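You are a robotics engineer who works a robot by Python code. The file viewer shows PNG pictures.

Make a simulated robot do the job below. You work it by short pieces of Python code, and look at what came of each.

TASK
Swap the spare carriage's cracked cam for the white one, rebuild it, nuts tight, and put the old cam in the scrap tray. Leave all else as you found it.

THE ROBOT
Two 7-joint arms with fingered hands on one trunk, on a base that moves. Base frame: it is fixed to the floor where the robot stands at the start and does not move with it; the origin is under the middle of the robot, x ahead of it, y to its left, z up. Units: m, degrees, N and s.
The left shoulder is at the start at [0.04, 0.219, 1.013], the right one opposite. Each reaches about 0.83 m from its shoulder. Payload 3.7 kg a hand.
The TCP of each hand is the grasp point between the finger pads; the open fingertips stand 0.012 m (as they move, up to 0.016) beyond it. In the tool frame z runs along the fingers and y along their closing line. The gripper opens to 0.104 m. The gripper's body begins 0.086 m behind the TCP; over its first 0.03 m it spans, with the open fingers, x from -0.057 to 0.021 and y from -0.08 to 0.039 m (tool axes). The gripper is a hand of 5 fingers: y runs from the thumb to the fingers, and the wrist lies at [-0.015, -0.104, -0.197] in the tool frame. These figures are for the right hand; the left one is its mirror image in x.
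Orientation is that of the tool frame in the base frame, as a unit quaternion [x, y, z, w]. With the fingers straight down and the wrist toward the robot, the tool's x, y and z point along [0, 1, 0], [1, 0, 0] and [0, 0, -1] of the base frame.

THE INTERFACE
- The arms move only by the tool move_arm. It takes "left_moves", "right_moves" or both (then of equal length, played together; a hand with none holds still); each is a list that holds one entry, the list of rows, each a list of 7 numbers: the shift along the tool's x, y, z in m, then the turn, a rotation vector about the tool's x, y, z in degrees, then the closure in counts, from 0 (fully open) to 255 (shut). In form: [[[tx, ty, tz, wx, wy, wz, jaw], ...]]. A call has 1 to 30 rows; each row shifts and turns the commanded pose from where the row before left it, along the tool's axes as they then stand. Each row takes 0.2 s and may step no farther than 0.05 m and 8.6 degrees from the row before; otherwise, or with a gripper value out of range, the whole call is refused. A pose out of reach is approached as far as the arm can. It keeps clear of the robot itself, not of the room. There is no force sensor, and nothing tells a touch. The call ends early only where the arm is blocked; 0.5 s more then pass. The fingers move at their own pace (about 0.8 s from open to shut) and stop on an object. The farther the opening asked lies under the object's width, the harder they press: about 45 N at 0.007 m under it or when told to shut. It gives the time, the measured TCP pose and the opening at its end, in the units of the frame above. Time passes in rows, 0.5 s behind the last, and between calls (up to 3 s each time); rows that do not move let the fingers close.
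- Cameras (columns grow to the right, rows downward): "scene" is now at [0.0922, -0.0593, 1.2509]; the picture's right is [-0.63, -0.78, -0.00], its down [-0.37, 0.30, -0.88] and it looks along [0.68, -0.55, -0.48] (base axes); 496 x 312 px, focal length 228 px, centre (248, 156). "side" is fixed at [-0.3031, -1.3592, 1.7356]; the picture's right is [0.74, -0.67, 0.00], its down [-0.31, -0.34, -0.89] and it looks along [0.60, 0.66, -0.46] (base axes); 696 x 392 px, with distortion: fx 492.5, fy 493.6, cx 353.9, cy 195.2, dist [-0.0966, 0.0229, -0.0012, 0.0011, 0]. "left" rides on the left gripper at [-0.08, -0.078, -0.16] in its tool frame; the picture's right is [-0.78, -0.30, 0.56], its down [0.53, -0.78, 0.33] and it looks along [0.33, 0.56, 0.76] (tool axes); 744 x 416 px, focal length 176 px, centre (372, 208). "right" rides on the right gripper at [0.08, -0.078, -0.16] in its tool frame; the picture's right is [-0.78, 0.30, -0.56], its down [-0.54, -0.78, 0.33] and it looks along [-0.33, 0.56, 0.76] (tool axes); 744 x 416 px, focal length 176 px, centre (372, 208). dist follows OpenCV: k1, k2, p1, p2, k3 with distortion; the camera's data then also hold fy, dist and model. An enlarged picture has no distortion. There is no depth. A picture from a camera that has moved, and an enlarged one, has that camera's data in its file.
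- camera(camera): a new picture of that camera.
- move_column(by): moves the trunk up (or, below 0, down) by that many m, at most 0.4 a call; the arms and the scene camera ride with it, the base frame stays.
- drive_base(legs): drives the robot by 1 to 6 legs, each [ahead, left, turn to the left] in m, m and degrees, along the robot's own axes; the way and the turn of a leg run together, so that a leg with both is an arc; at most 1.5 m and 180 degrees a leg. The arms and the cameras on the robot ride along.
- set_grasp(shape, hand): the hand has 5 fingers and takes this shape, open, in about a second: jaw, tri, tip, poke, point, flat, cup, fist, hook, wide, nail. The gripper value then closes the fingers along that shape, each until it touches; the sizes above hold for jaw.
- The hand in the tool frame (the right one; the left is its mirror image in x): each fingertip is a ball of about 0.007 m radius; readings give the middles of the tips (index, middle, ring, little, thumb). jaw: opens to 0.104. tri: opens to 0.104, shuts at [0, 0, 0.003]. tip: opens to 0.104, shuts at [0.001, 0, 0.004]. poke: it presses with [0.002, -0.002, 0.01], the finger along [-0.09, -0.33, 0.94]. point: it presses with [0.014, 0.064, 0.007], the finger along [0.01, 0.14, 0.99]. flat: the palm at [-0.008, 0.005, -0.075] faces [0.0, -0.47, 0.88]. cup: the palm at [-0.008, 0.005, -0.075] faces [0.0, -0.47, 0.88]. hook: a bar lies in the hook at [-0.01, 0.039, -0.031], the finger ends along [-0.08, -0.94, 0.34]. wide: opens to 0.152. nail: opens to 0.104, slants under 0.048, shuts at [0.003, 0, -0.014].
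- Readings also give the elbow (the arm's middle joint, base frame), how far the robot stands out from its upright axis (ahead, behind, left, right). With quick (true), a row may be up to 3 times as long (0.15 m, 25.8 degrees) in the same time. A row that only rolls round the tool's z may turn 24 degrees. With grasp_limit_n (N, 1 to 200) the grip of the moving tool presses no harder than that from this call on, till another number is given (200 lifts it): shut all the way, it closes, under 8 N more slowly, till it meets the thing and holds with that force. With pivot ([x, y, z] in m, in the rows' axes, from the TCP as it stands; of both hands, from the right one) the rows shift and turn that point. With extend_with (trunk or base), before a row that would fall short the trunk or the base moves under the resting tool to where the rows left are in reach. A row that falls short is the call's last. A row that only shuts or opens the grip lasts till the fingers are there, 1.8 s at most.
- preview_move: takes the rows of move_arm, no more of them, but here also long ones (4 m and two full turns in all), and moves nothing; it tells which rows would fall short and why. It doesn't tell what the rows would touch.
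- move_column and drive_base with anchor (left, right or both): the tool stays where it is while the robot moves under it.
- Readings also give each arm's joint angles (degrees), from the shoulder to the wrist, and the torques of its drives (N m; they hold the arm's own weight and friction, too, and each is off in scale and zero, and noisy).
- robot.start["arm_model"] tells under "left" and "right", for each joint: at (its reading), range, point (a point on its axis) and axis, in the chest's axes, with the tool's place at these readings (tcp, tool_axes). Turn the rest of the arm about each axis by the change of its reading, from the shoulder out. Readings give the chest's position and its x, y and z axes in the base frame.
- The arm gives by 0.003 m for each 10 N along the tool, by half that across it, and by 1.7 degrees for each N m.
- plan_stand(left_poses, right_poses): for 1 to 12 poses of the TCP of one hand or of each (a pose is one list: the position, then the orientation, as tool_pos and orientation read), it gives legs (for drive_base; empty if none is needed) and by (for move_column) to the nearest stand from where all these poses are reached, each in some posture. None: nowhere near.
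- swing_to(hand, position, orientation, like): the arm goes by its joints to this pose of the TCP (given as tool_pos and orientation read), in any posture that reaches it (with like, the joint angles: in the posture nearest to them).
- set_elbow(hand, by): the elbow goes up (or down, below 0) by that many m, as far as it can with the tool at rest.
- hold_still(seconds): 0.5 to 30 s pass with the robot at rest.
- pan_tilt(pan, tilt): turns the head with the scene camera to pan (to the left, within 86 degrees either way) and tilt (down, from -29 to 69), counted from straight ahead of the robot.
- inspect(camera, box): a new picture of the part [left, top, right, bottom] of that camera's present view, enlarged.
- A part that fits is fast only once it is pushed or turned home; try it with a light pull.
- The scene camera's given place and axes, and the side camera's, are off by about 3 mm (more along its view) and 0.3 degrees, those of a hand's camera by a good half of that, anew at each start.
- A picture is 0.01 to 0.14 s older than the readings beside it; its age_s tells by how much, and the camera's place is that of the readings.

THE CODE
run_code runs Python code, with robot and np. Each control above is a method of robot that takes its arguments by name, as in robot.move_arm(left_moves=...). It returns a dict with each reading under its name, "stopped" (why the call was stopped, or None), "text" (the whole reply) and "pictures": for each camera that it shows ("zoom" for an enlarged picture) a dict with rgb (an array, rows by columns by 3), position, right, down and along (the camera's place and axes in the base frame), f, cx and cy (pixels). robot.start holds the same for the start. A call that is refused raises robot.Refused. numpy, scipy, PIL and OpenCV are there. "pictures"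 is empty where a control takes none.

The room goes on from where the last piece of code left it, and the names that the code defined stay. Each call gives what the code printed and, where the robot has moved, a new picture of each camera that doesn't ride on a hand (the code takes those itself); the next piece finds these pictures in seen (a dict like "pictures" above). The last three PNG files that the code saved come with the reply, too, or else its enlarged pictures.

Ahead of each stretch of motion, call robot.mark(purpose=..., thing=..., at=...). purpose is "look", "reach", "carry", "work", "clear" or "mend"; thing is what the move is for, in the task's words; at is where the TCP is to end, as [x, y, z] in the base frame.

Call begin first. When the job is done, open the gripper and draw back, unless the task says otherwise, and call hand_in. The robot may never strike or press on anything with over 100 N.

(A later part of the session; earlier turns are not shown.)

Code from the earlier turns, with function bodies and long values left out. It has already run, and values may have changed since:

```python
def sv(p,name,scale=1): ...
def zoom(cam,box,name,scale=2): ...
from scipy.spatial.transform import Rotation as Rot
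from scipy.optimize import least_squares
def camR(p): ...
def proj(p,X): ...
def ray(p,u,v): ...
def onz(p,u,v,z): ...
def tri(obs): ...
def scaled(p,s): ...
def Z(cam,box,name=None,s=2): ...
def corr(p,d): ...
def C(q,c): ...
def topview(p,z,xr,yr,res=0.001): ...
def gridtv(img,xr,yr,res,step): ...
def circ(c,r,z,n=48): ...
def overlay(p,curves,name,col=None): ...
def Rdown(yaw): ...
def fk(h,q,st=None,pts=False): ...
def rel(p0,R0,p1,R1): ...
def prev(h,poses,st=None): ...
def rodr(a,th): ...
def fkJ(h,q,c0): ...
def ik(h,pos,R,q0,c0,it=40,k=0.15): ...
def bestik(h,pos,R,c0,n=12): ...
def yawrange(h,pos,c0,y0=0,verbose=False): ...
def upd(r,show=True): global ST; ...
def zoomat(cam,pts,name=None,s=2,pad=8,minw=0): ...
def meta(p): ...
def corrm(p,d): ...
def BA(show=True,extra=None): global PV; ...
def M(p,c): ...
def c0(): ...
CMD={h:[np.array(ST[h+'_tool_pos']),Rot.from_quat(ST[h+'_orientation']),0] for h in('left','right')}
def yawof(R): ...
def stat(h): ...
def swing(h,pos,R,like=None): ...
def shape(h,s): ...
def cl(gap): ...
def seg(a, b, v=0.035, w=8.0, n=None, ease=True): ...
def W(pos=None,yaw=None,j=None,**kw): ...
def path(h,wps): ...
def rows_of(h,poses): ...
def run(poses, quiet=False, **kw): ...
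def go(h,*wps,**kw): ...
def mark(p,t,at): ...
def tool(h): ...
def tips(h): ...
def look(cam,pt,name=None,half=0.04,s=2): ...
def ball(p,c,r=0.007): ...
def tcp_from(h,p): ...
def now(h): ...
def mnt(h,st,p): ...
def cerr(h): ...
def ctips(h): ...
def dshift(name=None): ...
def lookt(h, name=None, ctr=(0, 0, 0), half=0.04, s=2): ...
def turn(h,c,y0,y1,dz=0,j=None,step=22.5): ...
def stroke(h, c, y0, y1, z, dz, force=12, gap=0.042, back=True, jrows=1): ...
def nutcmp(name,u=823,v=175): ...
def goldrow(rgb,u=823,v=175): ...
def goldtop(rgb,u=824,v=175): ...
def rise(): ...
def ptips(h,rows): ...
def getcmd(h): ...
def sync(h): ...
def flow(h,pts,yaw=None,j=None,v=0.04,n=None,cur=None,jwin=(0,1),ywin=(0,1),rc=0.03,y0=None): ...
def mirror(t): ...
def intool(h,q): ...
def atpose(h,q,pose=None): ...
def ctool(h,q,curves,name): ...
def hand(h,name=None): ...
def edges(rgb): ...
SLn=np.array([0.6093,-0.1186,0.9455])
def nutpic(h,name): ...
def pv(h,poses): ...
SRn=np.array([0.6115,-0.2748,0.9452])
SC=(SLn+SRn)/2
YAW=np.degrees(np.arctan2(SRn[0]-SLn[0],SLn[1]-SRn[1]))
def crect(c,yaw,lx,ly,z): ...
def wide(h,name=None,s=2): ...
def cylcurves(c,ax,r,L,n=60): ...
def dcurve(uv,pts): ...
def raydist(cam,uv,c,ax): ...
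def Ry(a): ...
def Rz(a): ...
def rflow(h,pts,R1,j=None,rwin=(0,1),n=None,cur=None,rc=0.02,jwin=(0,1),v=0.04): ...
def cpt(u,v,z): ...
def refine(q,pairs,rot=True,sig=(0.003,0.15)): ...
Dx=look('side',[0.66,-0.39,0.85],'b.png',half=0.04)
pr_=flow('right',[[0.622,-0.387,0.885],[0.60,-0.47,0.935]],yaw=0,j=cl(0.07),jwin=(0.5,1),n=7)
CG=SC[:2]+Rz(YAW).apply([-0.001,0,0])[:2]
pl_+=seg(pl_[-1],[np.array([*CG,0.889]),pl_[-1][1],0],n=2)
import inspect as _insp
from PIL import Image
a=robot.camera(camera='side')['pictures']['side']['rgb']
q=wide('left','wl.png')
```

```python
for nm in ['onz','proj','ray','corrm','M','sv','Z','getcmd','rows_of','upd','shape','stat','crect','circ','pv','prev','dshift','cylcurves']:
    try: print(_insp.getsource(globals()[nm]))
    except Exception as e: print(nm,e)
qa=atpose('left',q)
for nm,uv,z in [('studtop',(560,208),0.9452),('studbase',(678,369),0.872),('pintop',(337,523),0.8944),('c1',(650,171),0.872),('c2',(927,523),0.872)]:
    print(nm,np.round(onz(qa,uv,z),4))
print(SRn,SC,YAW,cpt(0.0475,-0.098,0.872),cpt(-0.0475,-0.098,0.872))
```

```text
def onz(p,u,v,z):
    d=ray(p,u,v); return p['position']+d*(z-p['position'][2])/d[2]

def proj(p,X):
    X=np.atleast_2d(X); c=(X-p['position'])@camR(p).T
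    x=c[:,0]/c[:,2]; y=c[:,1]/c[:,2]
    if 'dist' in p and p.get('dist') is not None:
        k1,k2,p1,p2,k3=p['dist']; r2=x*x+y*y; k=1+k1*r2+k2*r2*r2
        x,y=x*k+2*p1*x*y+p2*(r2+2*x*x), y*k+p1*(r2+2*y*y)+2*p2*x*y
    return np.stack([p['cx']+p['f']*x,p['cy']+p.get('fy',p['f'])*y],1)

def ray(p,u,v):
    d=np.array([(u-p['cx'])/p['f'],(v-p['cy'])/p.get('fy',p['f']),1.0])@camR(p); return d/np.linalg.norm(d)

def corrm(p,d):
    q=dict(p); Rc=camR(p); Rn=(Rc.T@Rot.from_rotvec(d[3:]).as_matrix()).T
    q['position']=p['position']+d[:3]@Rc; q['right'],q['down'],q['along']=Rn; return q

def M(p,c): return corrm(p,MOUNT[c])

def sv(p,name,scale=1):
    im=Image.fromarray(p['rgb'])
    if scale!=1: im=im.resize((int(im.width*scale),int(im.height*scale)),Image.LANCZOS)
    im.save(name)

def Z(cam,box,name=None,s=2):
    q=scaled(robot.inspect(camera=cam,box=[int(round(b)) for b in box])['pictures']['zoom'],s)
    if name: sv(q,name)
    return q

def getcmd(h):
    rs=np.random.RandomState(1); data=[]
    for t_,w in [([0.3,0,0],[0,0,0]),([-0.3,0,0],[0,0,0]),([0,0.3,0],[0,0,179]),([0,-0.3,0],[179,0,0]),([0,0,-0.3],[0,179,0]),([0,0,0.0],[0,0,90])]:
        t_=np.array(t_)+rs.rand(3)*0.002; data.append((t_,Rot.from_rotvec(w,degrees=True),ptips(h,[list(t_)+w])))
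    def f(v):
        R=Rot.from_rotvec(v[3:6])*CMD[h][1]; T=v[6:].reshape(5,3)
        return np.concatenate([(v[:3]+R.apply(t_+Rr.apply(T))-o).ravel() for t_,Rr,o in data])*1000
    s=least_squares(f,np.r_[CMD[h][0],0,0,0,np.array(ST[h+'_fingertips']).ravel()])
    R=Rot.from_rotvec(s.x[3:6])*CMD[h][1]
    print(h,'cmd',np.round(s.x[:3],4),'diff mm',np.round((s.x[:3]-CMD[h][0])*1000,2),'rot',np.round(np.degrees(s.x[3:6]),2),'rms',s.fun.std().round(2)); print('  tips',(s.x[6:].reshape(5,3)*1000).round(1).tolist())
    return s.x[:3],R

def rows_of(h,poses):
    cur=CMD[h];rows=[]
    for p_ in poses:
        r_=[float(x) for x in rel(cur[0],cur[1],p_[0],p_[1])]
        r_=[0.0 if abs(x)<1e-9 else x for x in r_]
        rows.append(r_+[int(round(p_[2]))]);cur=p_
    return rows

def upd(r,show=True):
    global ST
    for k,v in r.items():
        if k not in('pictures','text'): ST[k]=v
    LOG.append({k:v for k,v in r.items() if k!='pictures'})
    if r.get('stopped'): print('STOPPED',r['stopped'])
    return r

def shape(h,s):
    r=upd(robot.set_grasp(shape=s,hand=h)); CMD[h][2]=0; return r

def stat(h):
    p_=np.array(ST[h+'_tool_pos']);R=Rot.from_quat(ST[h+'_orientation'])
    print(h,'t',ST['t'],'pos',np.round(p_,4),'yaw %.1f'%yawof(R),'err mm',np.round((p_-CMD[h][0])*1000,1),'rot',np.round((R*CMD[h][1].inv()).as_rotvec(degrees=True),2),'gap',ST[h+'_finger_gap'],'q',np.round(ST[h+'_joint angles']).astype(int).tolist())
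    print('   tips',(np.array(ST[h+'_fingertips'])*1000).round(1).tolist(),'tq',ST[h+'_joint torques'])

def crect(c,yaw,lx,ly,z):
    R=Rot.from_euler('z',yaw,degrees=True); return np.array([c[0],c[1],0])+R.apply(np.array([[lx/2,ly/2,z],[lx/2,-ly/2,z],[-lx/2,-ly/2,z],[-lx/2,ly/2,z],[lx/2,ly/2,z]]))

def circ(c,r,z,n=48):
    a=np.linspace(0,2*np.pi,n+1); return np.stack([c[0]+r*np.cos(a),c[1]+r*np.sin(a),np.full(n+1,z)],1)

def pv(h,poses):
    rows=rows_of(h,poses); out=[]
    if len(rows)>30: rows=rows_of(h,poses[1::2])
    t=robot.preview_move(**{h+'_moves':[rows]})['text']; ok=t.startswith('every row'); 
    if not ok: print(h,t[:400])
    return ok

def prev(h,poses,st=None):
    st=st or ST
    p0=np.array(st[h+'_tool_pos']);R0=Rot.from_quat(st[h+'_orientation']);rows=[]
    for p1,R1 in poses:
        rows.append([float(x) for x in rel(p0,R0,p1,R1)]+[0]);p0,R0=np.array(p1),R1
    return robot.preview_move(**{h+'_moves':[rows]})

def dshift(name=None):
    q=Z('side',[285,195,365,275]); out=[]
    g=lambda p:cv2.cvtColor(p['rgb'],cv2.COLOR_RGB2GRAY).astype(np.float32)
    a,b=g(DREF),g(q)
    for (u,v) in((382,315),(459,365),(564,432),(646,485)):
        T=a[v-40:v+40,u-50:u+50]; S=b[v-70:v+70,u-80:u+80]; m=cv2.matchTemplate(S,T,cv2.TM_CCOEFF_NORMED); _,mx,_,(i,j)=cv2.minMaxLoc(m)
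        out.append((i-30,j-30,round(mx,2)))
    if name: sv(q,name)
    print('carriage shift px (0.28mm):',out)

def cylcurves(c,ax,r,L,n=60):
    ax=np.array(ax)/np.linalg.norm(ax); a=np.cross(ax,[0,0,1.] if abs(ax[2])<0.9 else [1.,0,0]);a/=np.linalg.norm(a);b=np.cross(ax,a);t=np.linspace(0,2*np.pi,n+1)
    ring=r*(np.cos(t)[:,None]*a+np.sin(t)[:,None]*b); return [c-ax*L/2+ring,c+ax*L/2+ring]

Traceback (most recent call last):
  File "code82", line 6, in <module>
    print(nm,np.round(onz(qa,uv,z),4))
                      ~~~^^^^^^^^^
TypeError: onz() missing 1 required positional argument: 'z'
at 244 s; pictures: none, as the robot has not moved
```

```python
for nm,uv,z in [('studtop',(560,208),0.9452),('studbase',(678,369),0.872),('pintop',(337,523),0.8944),('c1',(650,171),0.872),('c2',(927,523),0.872)]:
    print(nm,np.round(onz(qa,*uv,z),4))
print(SRn,SC,YAW,cpt(0.0475,-0.098,0.872),cpt(-0.0475,-0.098,0.872))
qq=refine(qa,[(np.array(SRn),(560,208)),(np.array([SRn[0],SRn[1],0.872]),(678,369)),(np.array([SC[0],SC[1],0.8944]),(337,523)),(cpt(0.0475,-0.098,0.872),(650,171)),(cpt(-0.0475,-0.098,0.872),(927,523))])
print('hand true - cmd (mm)',np.round((qq['position']-qa['position'])*1000,1))
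```

```text
studtop [ 0.6099 -0.2726  0.9452]
studbase [ 0.6108 -0.2729  0.872 ]
pintop [ 0.6094 -0.1952  0.8944]
c1 [ 0.6579 -0.2921  0.872 ]
c2 [ 0.5629 -0.2931  0.872 ]
[ 0.6115 -0.2748  0.9452] [ 0.6104  -0.1967   0.94535] 0.8069294551024077 [ 0.65927543 -0.29402133  0.872     ] [ 0.56428486 -0.29535923  0.872     ]
refine [ 1.1 -2.3 -0.7] [-0.1  -0.05 -0.02] res px [ 0.4 -1.3  0.7  2.3 -0.3  1.2 -0.2  0.1 -0.7 -1.5]
hand true - cmd (mm) [ 1.1 -2.3  0.7]
at 244 s; pictures: none, as the robot has not moved
```

```python
mark('reach','red cover',[0.6096,-0.1950,0.8655])
go('left',W([0.6096,-0.1950,0.879],n=1),W([0.6096,-0.1950,0.8655],n=2))
q=wide('left','wl.png')
look('scene',[0.61,-0.197,0.87],'sc.png',half=0.11)
```

```text
left t 244.9 pos [ 0.6099 -0.1952  0.8668] yaw 0.8 err mm [ 0.3 -0.2  1.3] rot [0.24 0.08 0.  ] gap 0.0973 q [86, 1, -107, 94, 47, -80, 104]
   tips [[-8.0, 57.0, 2.9], [7.8, 59.2, 3.7], [24.8, -6.8, -54.6], [35.9, -8.8, -61.7], [1.0, -59.1, 1.9]] tq [14.47, -1.27, 5.7, -0.23, -0.48, -0.04, 0.03]
at 245 s; pictures: scene, side, wl.png, sc.png
```

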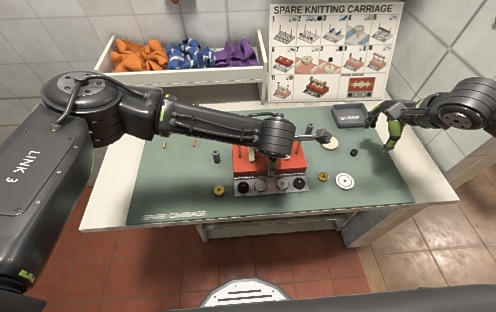

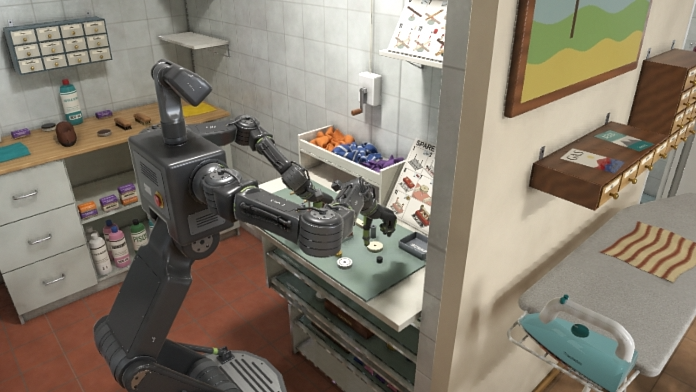

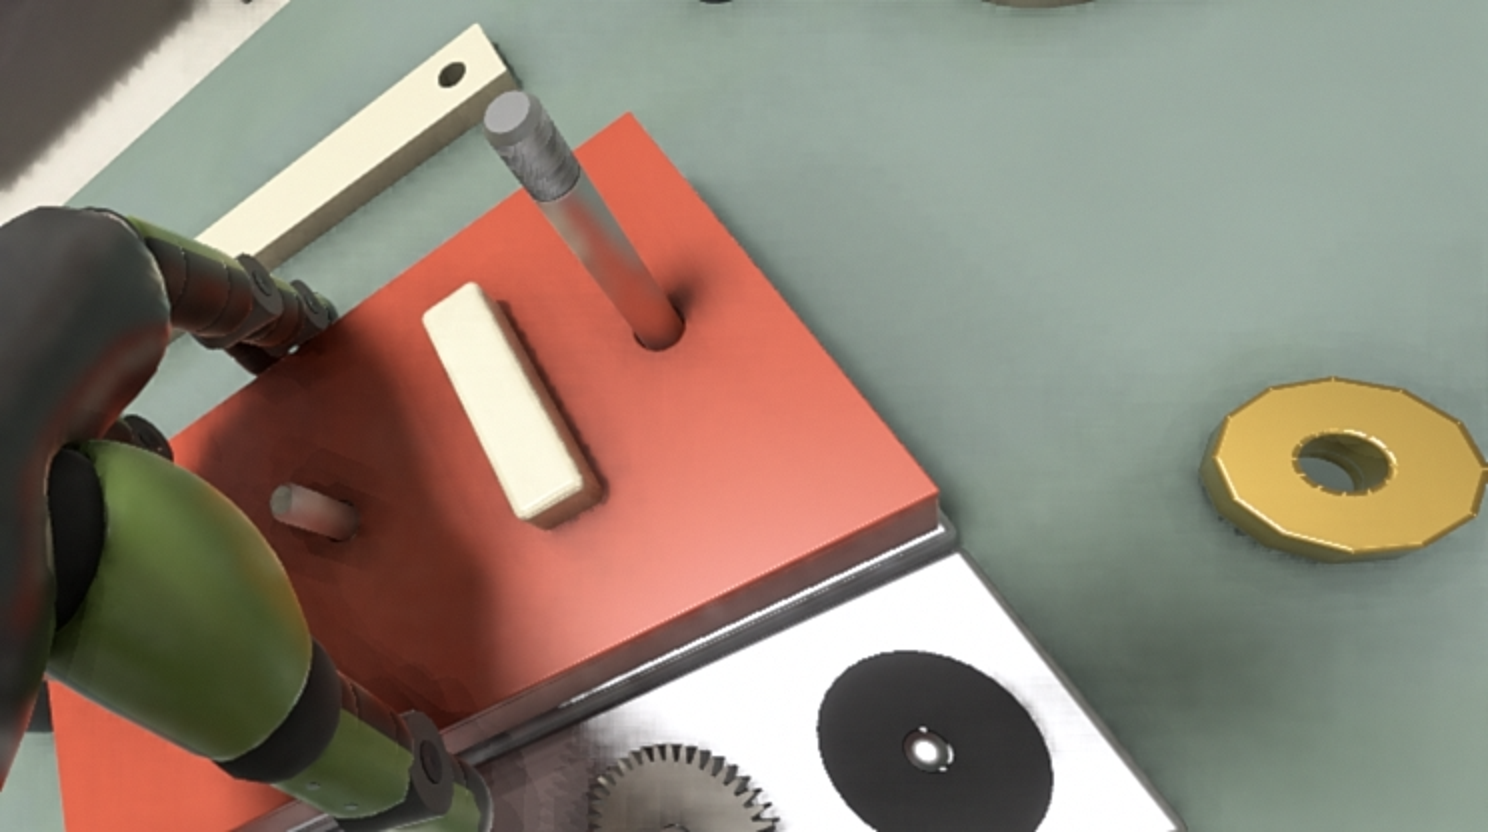

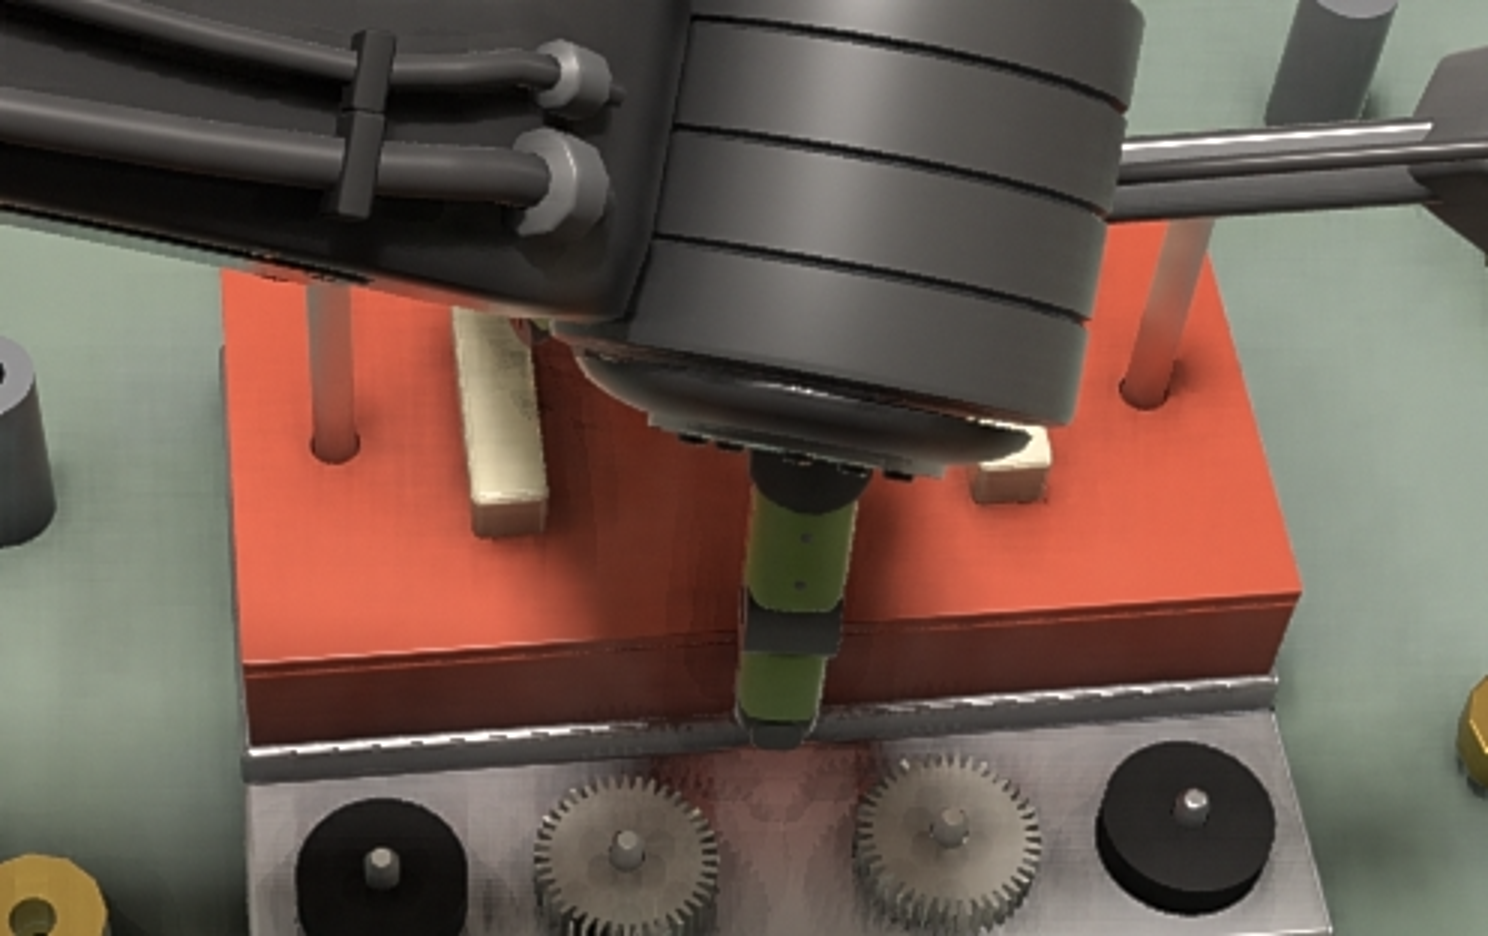

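```python
def coverpnp(q,uvs,h='left'):
    qa=atpose(h,q)
    X=[np.array(SRn),np.array([SRn[0],SRn[1],0.872]),np.array([SC[0],SC[1],0.8944]),cpt(0.0475,-0.098,0.872),cpt(-0.0475,-0.098,0.872)]
    pr=[(x,u) for x,u in zip(X,uvs) if u is not None]
    qq=refine(qa,pr); print('hand true - cmd (mm)',np.round((qq['position']-qa['position'])*1000,1)); return qq
qq=coverpnp(q,[(508,114),(659,329),(282,500),(630,113),(938,492)])
```

```text
refine [ 1.2 -2.7 -0.8] [-0.06 -0.13 -0.04] res px [ 1.1 -0.4  0.2  0.6 -1.   1.2 -0.4  0.3 -0.4 -1.2]
hand true - cmd (mm) [ 1.4 -2.6  0.8]
at 245 s; pictures: none, as the robot has not moved
```

```python
mark('carry','red cover',[0.545,0.07,0.854])
go('left',W(j=255,n=1),W(n=2),grasp_limit_n=20)
q0=wide('left','wl0.png')
go('left',W(d=[0,0,0.015],n=2))
q=wide('left','wl.png')
look('scene',[0.61,-0.197,0.87],'sc.png',half=0.11)
```

```text
left t 246.7 pos [ 0.6095 -0.1953  0.8669] yaw 0.8 err mm [-0.1 -0.3  1.4] rot [0.08 0.24 0.  ] gap 0.0909 q [86, 1, -107, 94, 47, -80, 104]
   tips [[-7.6, 54.3, 3.6], [8.1, 52.9, 3.5], [25.4, -7.3, -62.4], [36.6, -8.4, -69.4], [0.0, -52.1, 2.9]] tq [15.24, -0.56, 6.35, -0.81, -1.14, -0.22, 0.06]
left t 247.5 pos [ 0.6106 -0.1944  0.8812] yaw 0.8 err mm [1.  0.6 0.7] rot [0.24 0.08 0.  ] gap 0.091 q [87, 2, -105, 96, 48, -81, 103]
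   tips [[-9.3, 54.0, 4.8], [8.9, 53.1, 4.1], [25.0, -4.8, -64.7], [37.2, -5.5, -71.3], [0.0, -52.1, 2.9]] tq [16.24, 0.22, 7.08, -1.03, -1.09, -0.58, 0.04]
at 248 s; pictures: scene, side, wl0.png, wl.png, sc.png
```

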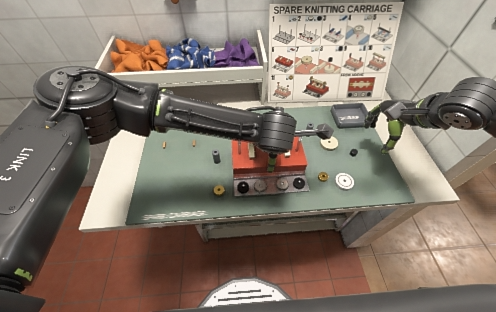

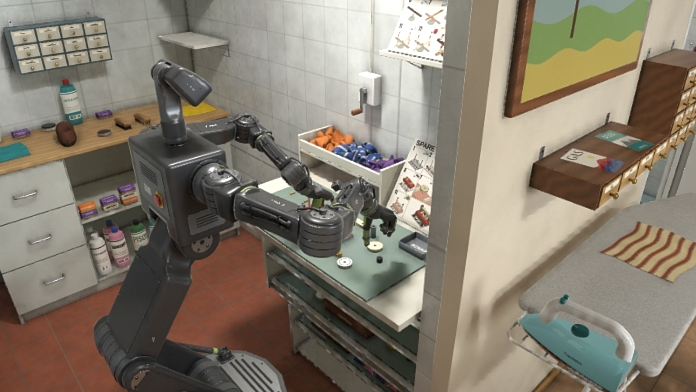

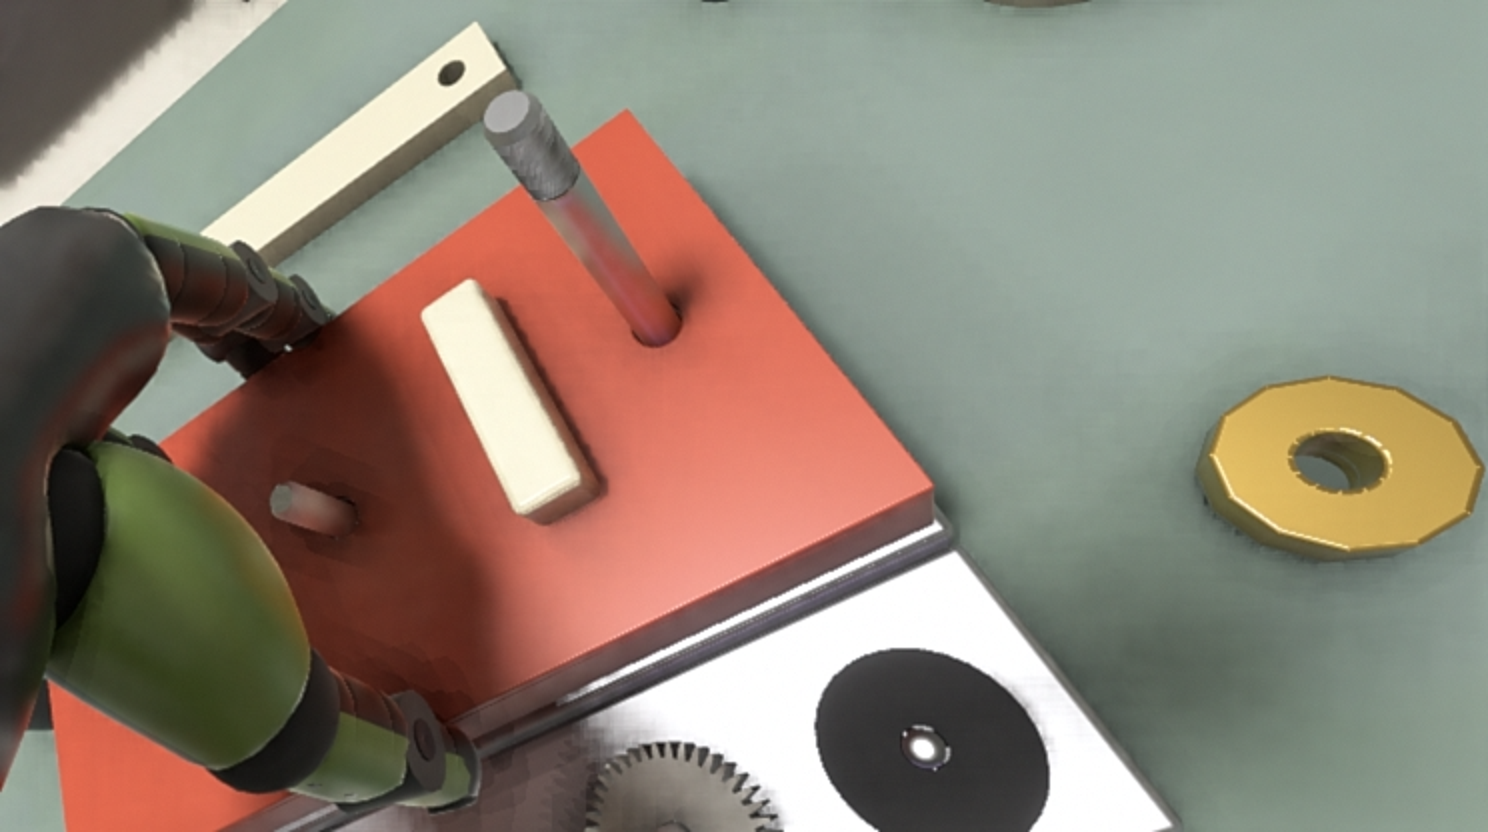

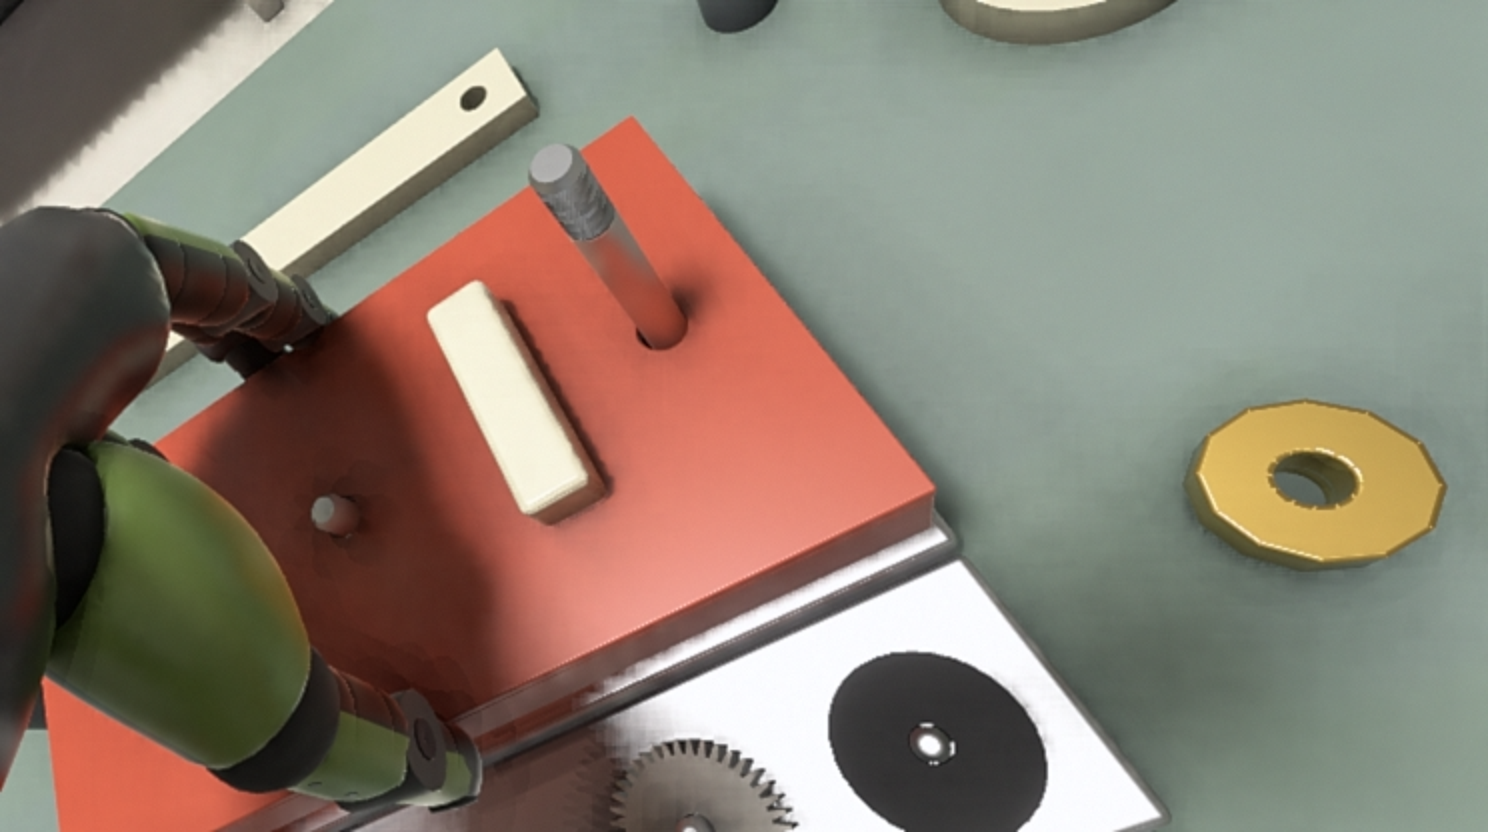

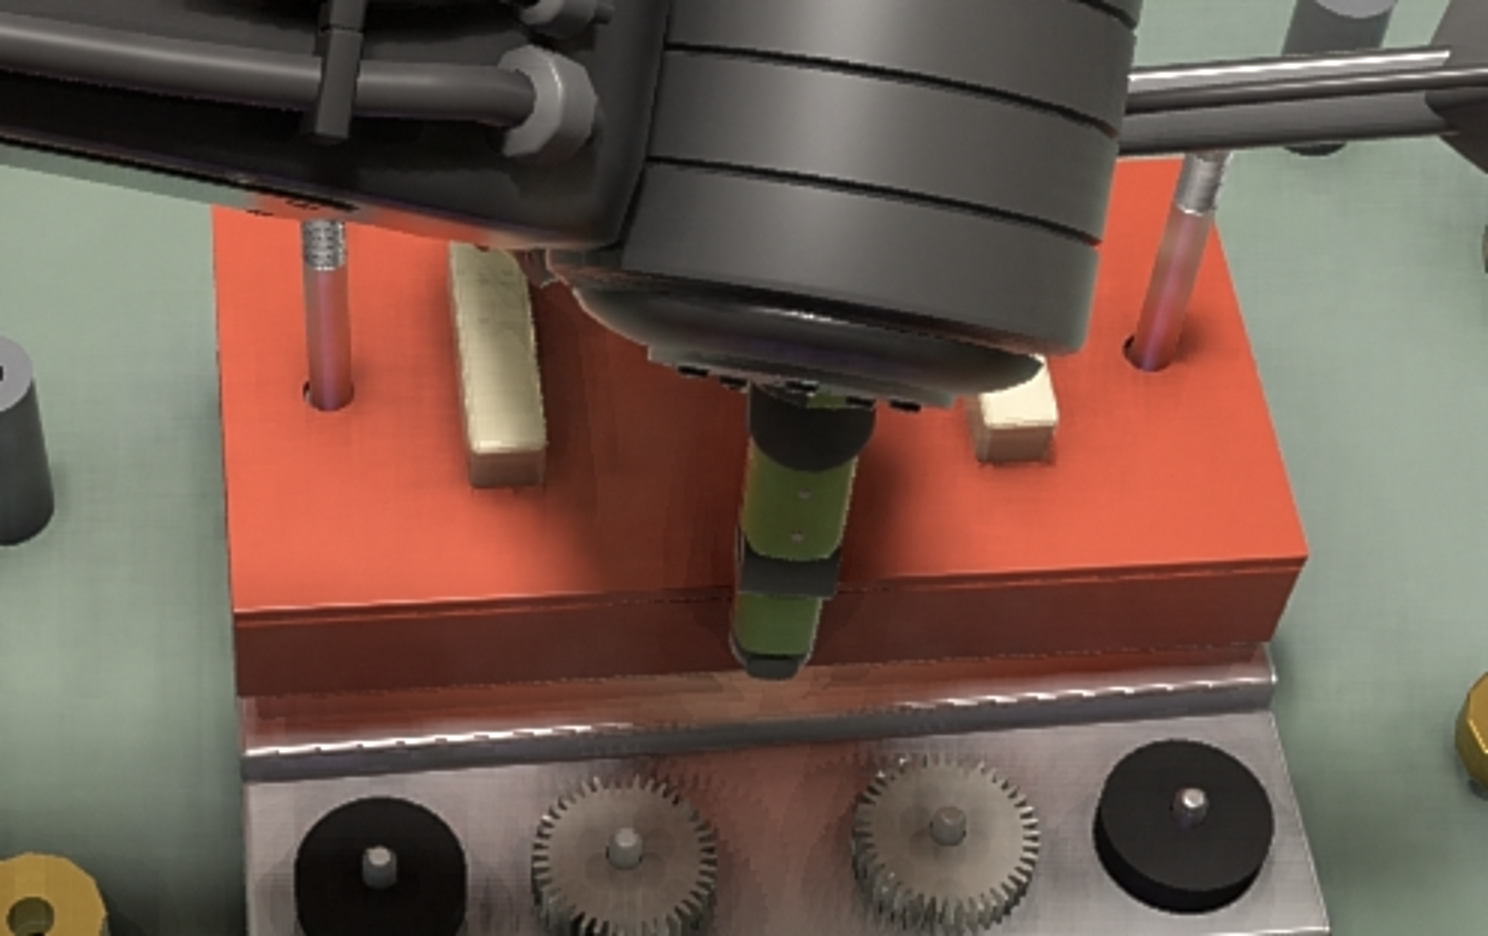

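```python
QCOV0=q0
go('left',W([0.6096,-0.1957,0.90],n=1),W([0.6096,-0.1957,0.985],n=5))
q=wide('left','wl.png')
look('scene',[0.61,-0.197,0.90],'sc.png',half=0.13)
```

```text
left t 249.2 pos [ 0.6107 -0.1944  0.9838] yaw 0.8 err mm [ 1.1  1.3 -1.2] rot [0.24 0.08 0.  ] gap 0.0912 q [98, 4, -97, 98, 60, -87, 98]
   tips [[-9.0, 54.4, 3.0], [8.9, 53.1, 4.1], [25.0, -4.8, -64.7], [37.2, -5.5, -71.3], [0.0, -52.1, 2.9]] tq [14.82, -0.47, 6.5, -2.44, -1.05, 0.02, 0.05]
at 249 s; pictures: scene, side, wl.png, sc.png
```

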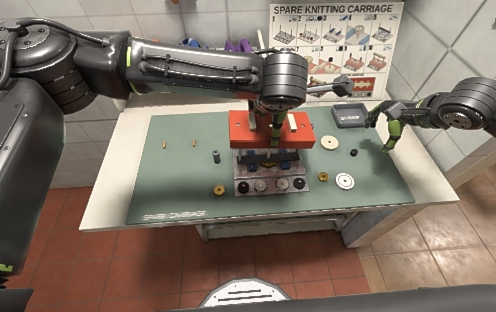

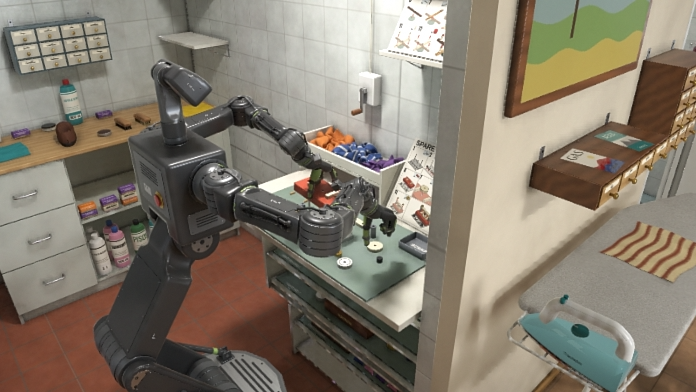

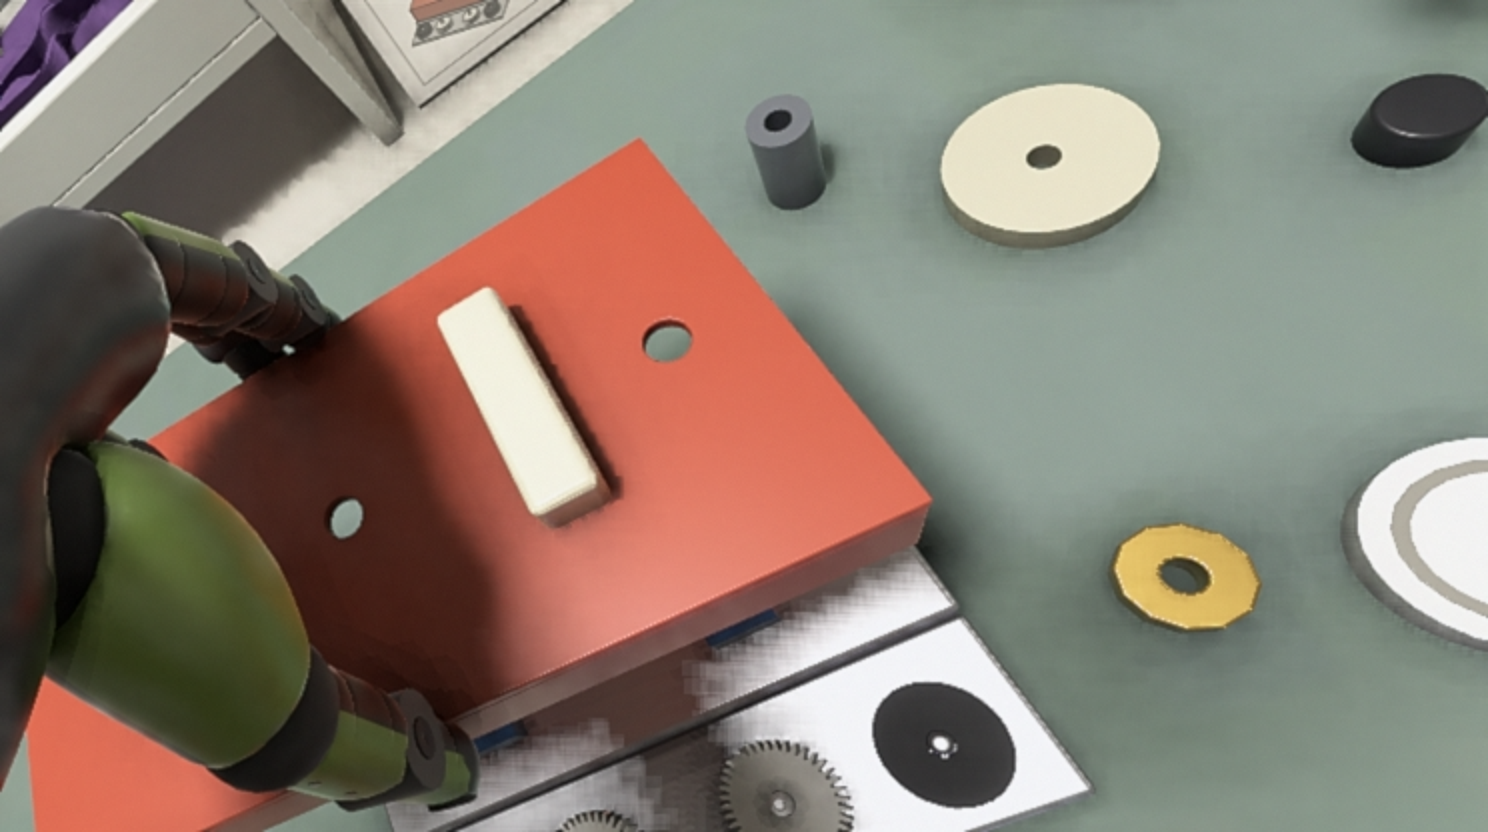

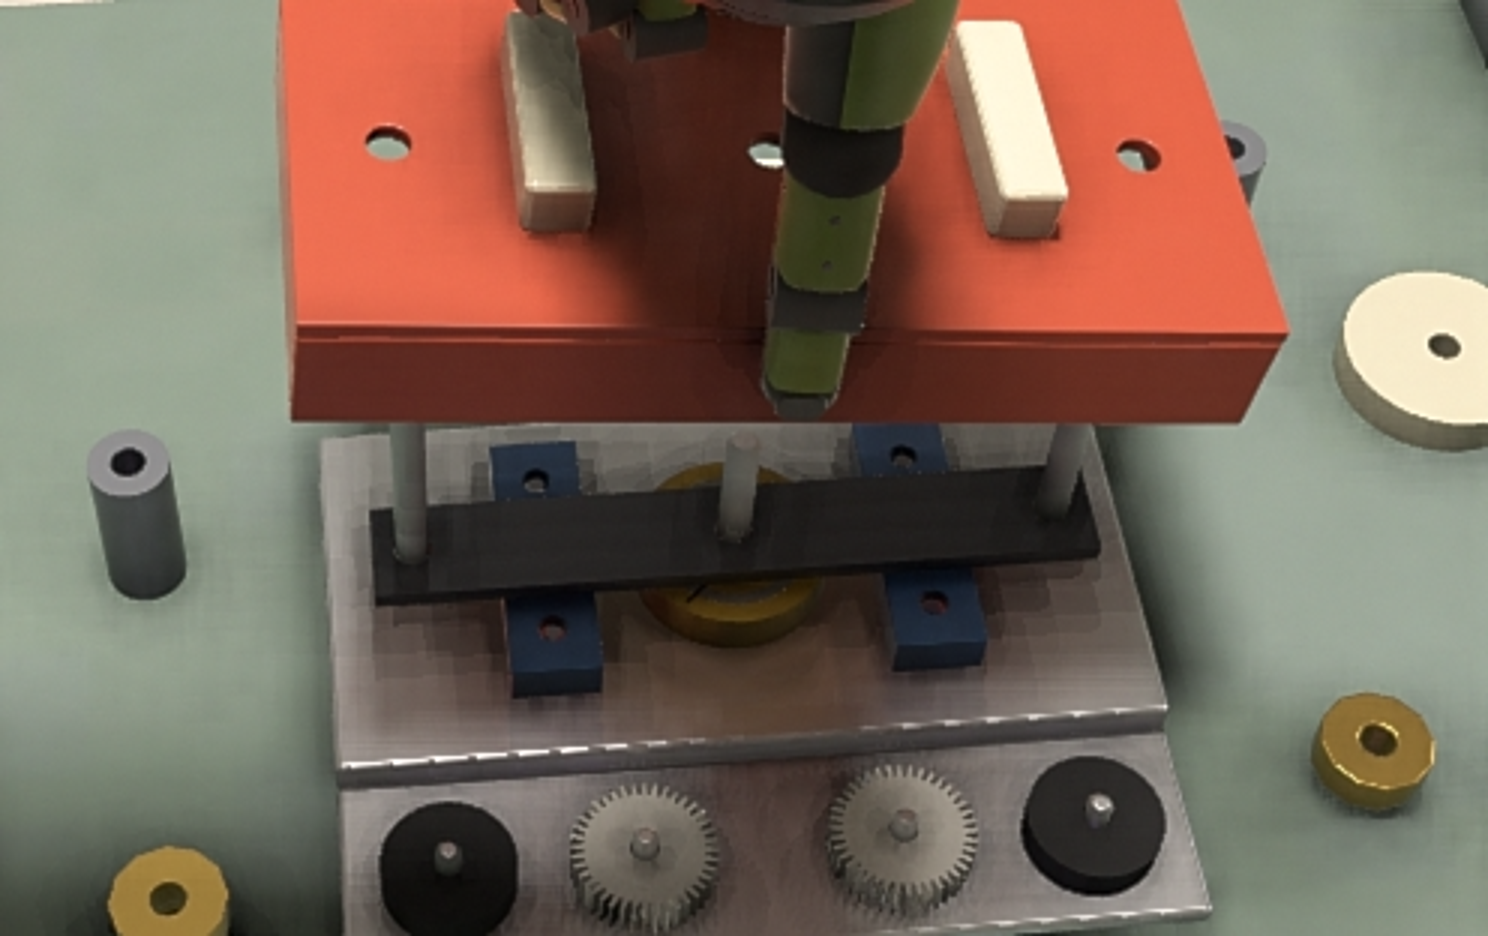

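```python
def fitpose(qc,Xobj,uvs,p0,R0,sig=(0.01,10)):
    Xobj=np.array(Xobj);uvs=np.array(uvs,float)
    def f(v):
        R=Rot.from_rotvec(v[3:])*R0
        return np.r_[((proj(qc,p0+v[:3]+R.apply(Xobj))-uvs)/1.5).ravel(),v[:3]/sig[0],np.degrees(v[3:])/sig[1]]
    s=least_squares(f,np.zeros(6),x_scale=1e-3)
    print('fit pos',np.round(p0+s.x[:3],4),'d mm',np.round(s.x[:3]*1000,1),'rot',np.round(np.degrees(s.x[3:]),2),'res',np.round(s.fun[:-6]*1.5,1))
    return p0+s.x[:3],Rot.from_rotvec(s.x[3:])*R0
COVX=[[0.0475,-0.098,0],[-0.0475,-0.098,0],[0,-0.0781,0],[0,0,0]]
qa=atpose('left',q)
fitpose(qa,COVX,[(640,139),(931,498),(667,340),(344,517)],CMD['left'][0]+[0,0,0.006],Rz(YAW))
q2=wide('left','wl.png')
print(np.abs(q2['rgb'].astype(int)-q['rgb']).mean())
```

```text
fit pos [ 0.6107 -0.1956  0.9891] d mm [ 1.1  0.1 -1.9] rot [ 5.69  0.61 -0.08] res [ 0.3 -0.3 -0.1 -0.4  0.   0.8 -0.2  0.1]
3.6223446762131237
at 249 s; pictures: wl.png
```

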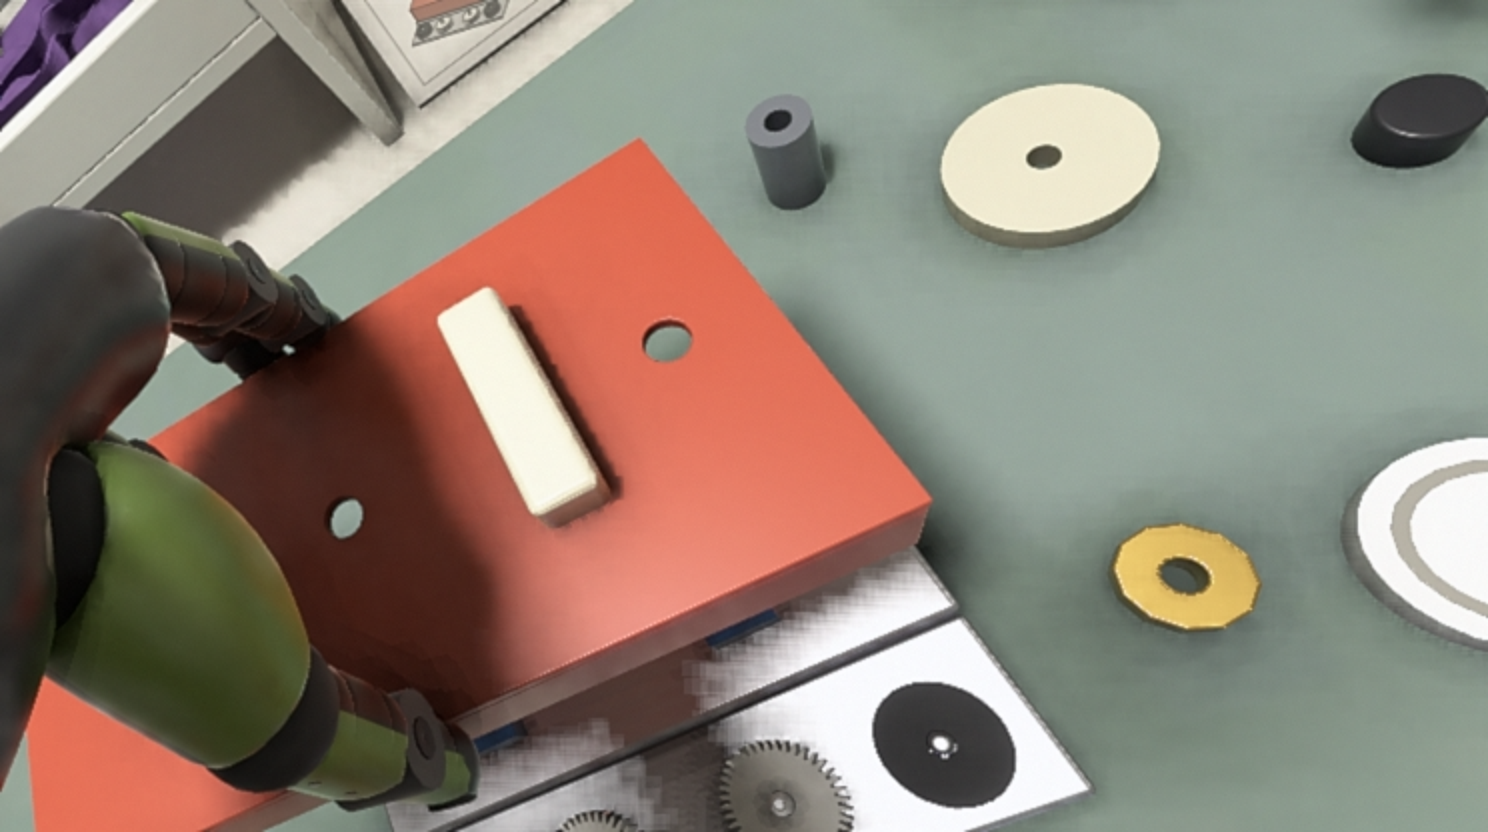

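```python
Rx=lambda a:Rot.from_euler('x',a,degrees=True)
COVP=np.array([0.545,0.066,0.8558])
R1=Rx(-5.5)*Rdown(YAW)
ps=rflow('left',[[0.608,-0.185,0.998],[0.560,0.03,0.995],[0.545,0.066,0.93],[0.545,0.066,0.866]],R1,rwin=(0,0.35),rc=0.03)
ps+=seg(ps[-1],[COVP,R1,255],n=2)
print(len(ps),pv('left',ps)); print(np.round([p[0] for p in ps],3))
```

```text
15 True
[[ 0.608 -0.185  0.993]
 [ 0.603 -0.165  0.997]
 [ 0.598 -0.138  0.997]
 [ 0.591 -0.108  0.997]
 [ 0.583 -0.074  0.996]
 [ 0.575 -0.038  0.996]
 [ 0.567 -0.001  0.995]
 [ 0.558  0.032  0.984]
 [ 0.551  0.051  0.957]
 [ 0.546  0.063  0.928]
 [ 0.545  0.066  0.901]
 [ 0.545  0.066  0.88 ]
 [ 0.545  0.066  0.866]
 [ 0.545  0.066  0.861]
 [ 0.545  0.066  0.856]]
at 249 s; pictures: scene, side
```

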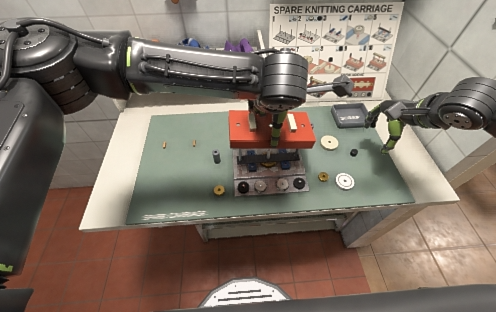

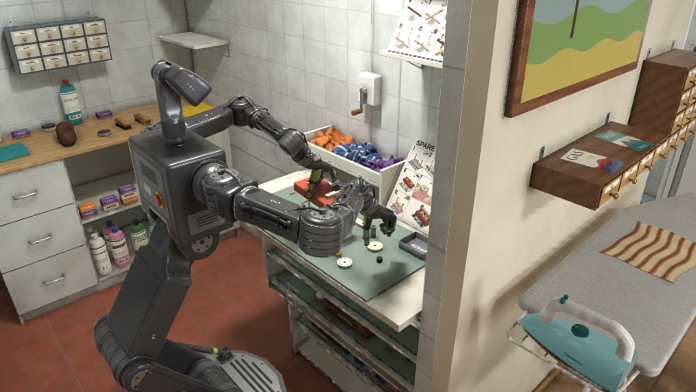

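```python
mark('carry','red cover',COVP.tolist())
run({'left':ps})
q=wide('left','wl.png')
qa=atpose('left',q)
look('scene',[0.55,0.05,0.85],'sc.png',half=0.13)
```

```text
left t 252.5 pos [0.5454 0.0681 0.8562] yaw 0.8 err mm [0.4 2.1 0.4] rot [-0.1   0.2  -0.01] gap 0.0913 q [80, 58, -108, 133, 29, -67, 94]
   tips [[-9.4, 54.3, 4.3], [7.8, 53.0, 3.6], [25.9, -3.9, -65.4], [37.2, -5.5, -71.3], [0.0, -52.1, 2.9]] tq [11.03, -0.5, 6.07, 0.9, -0.94, 0.22, 0.11]
at 253 s; pictures: scene, side, wl.png, sc.png
```

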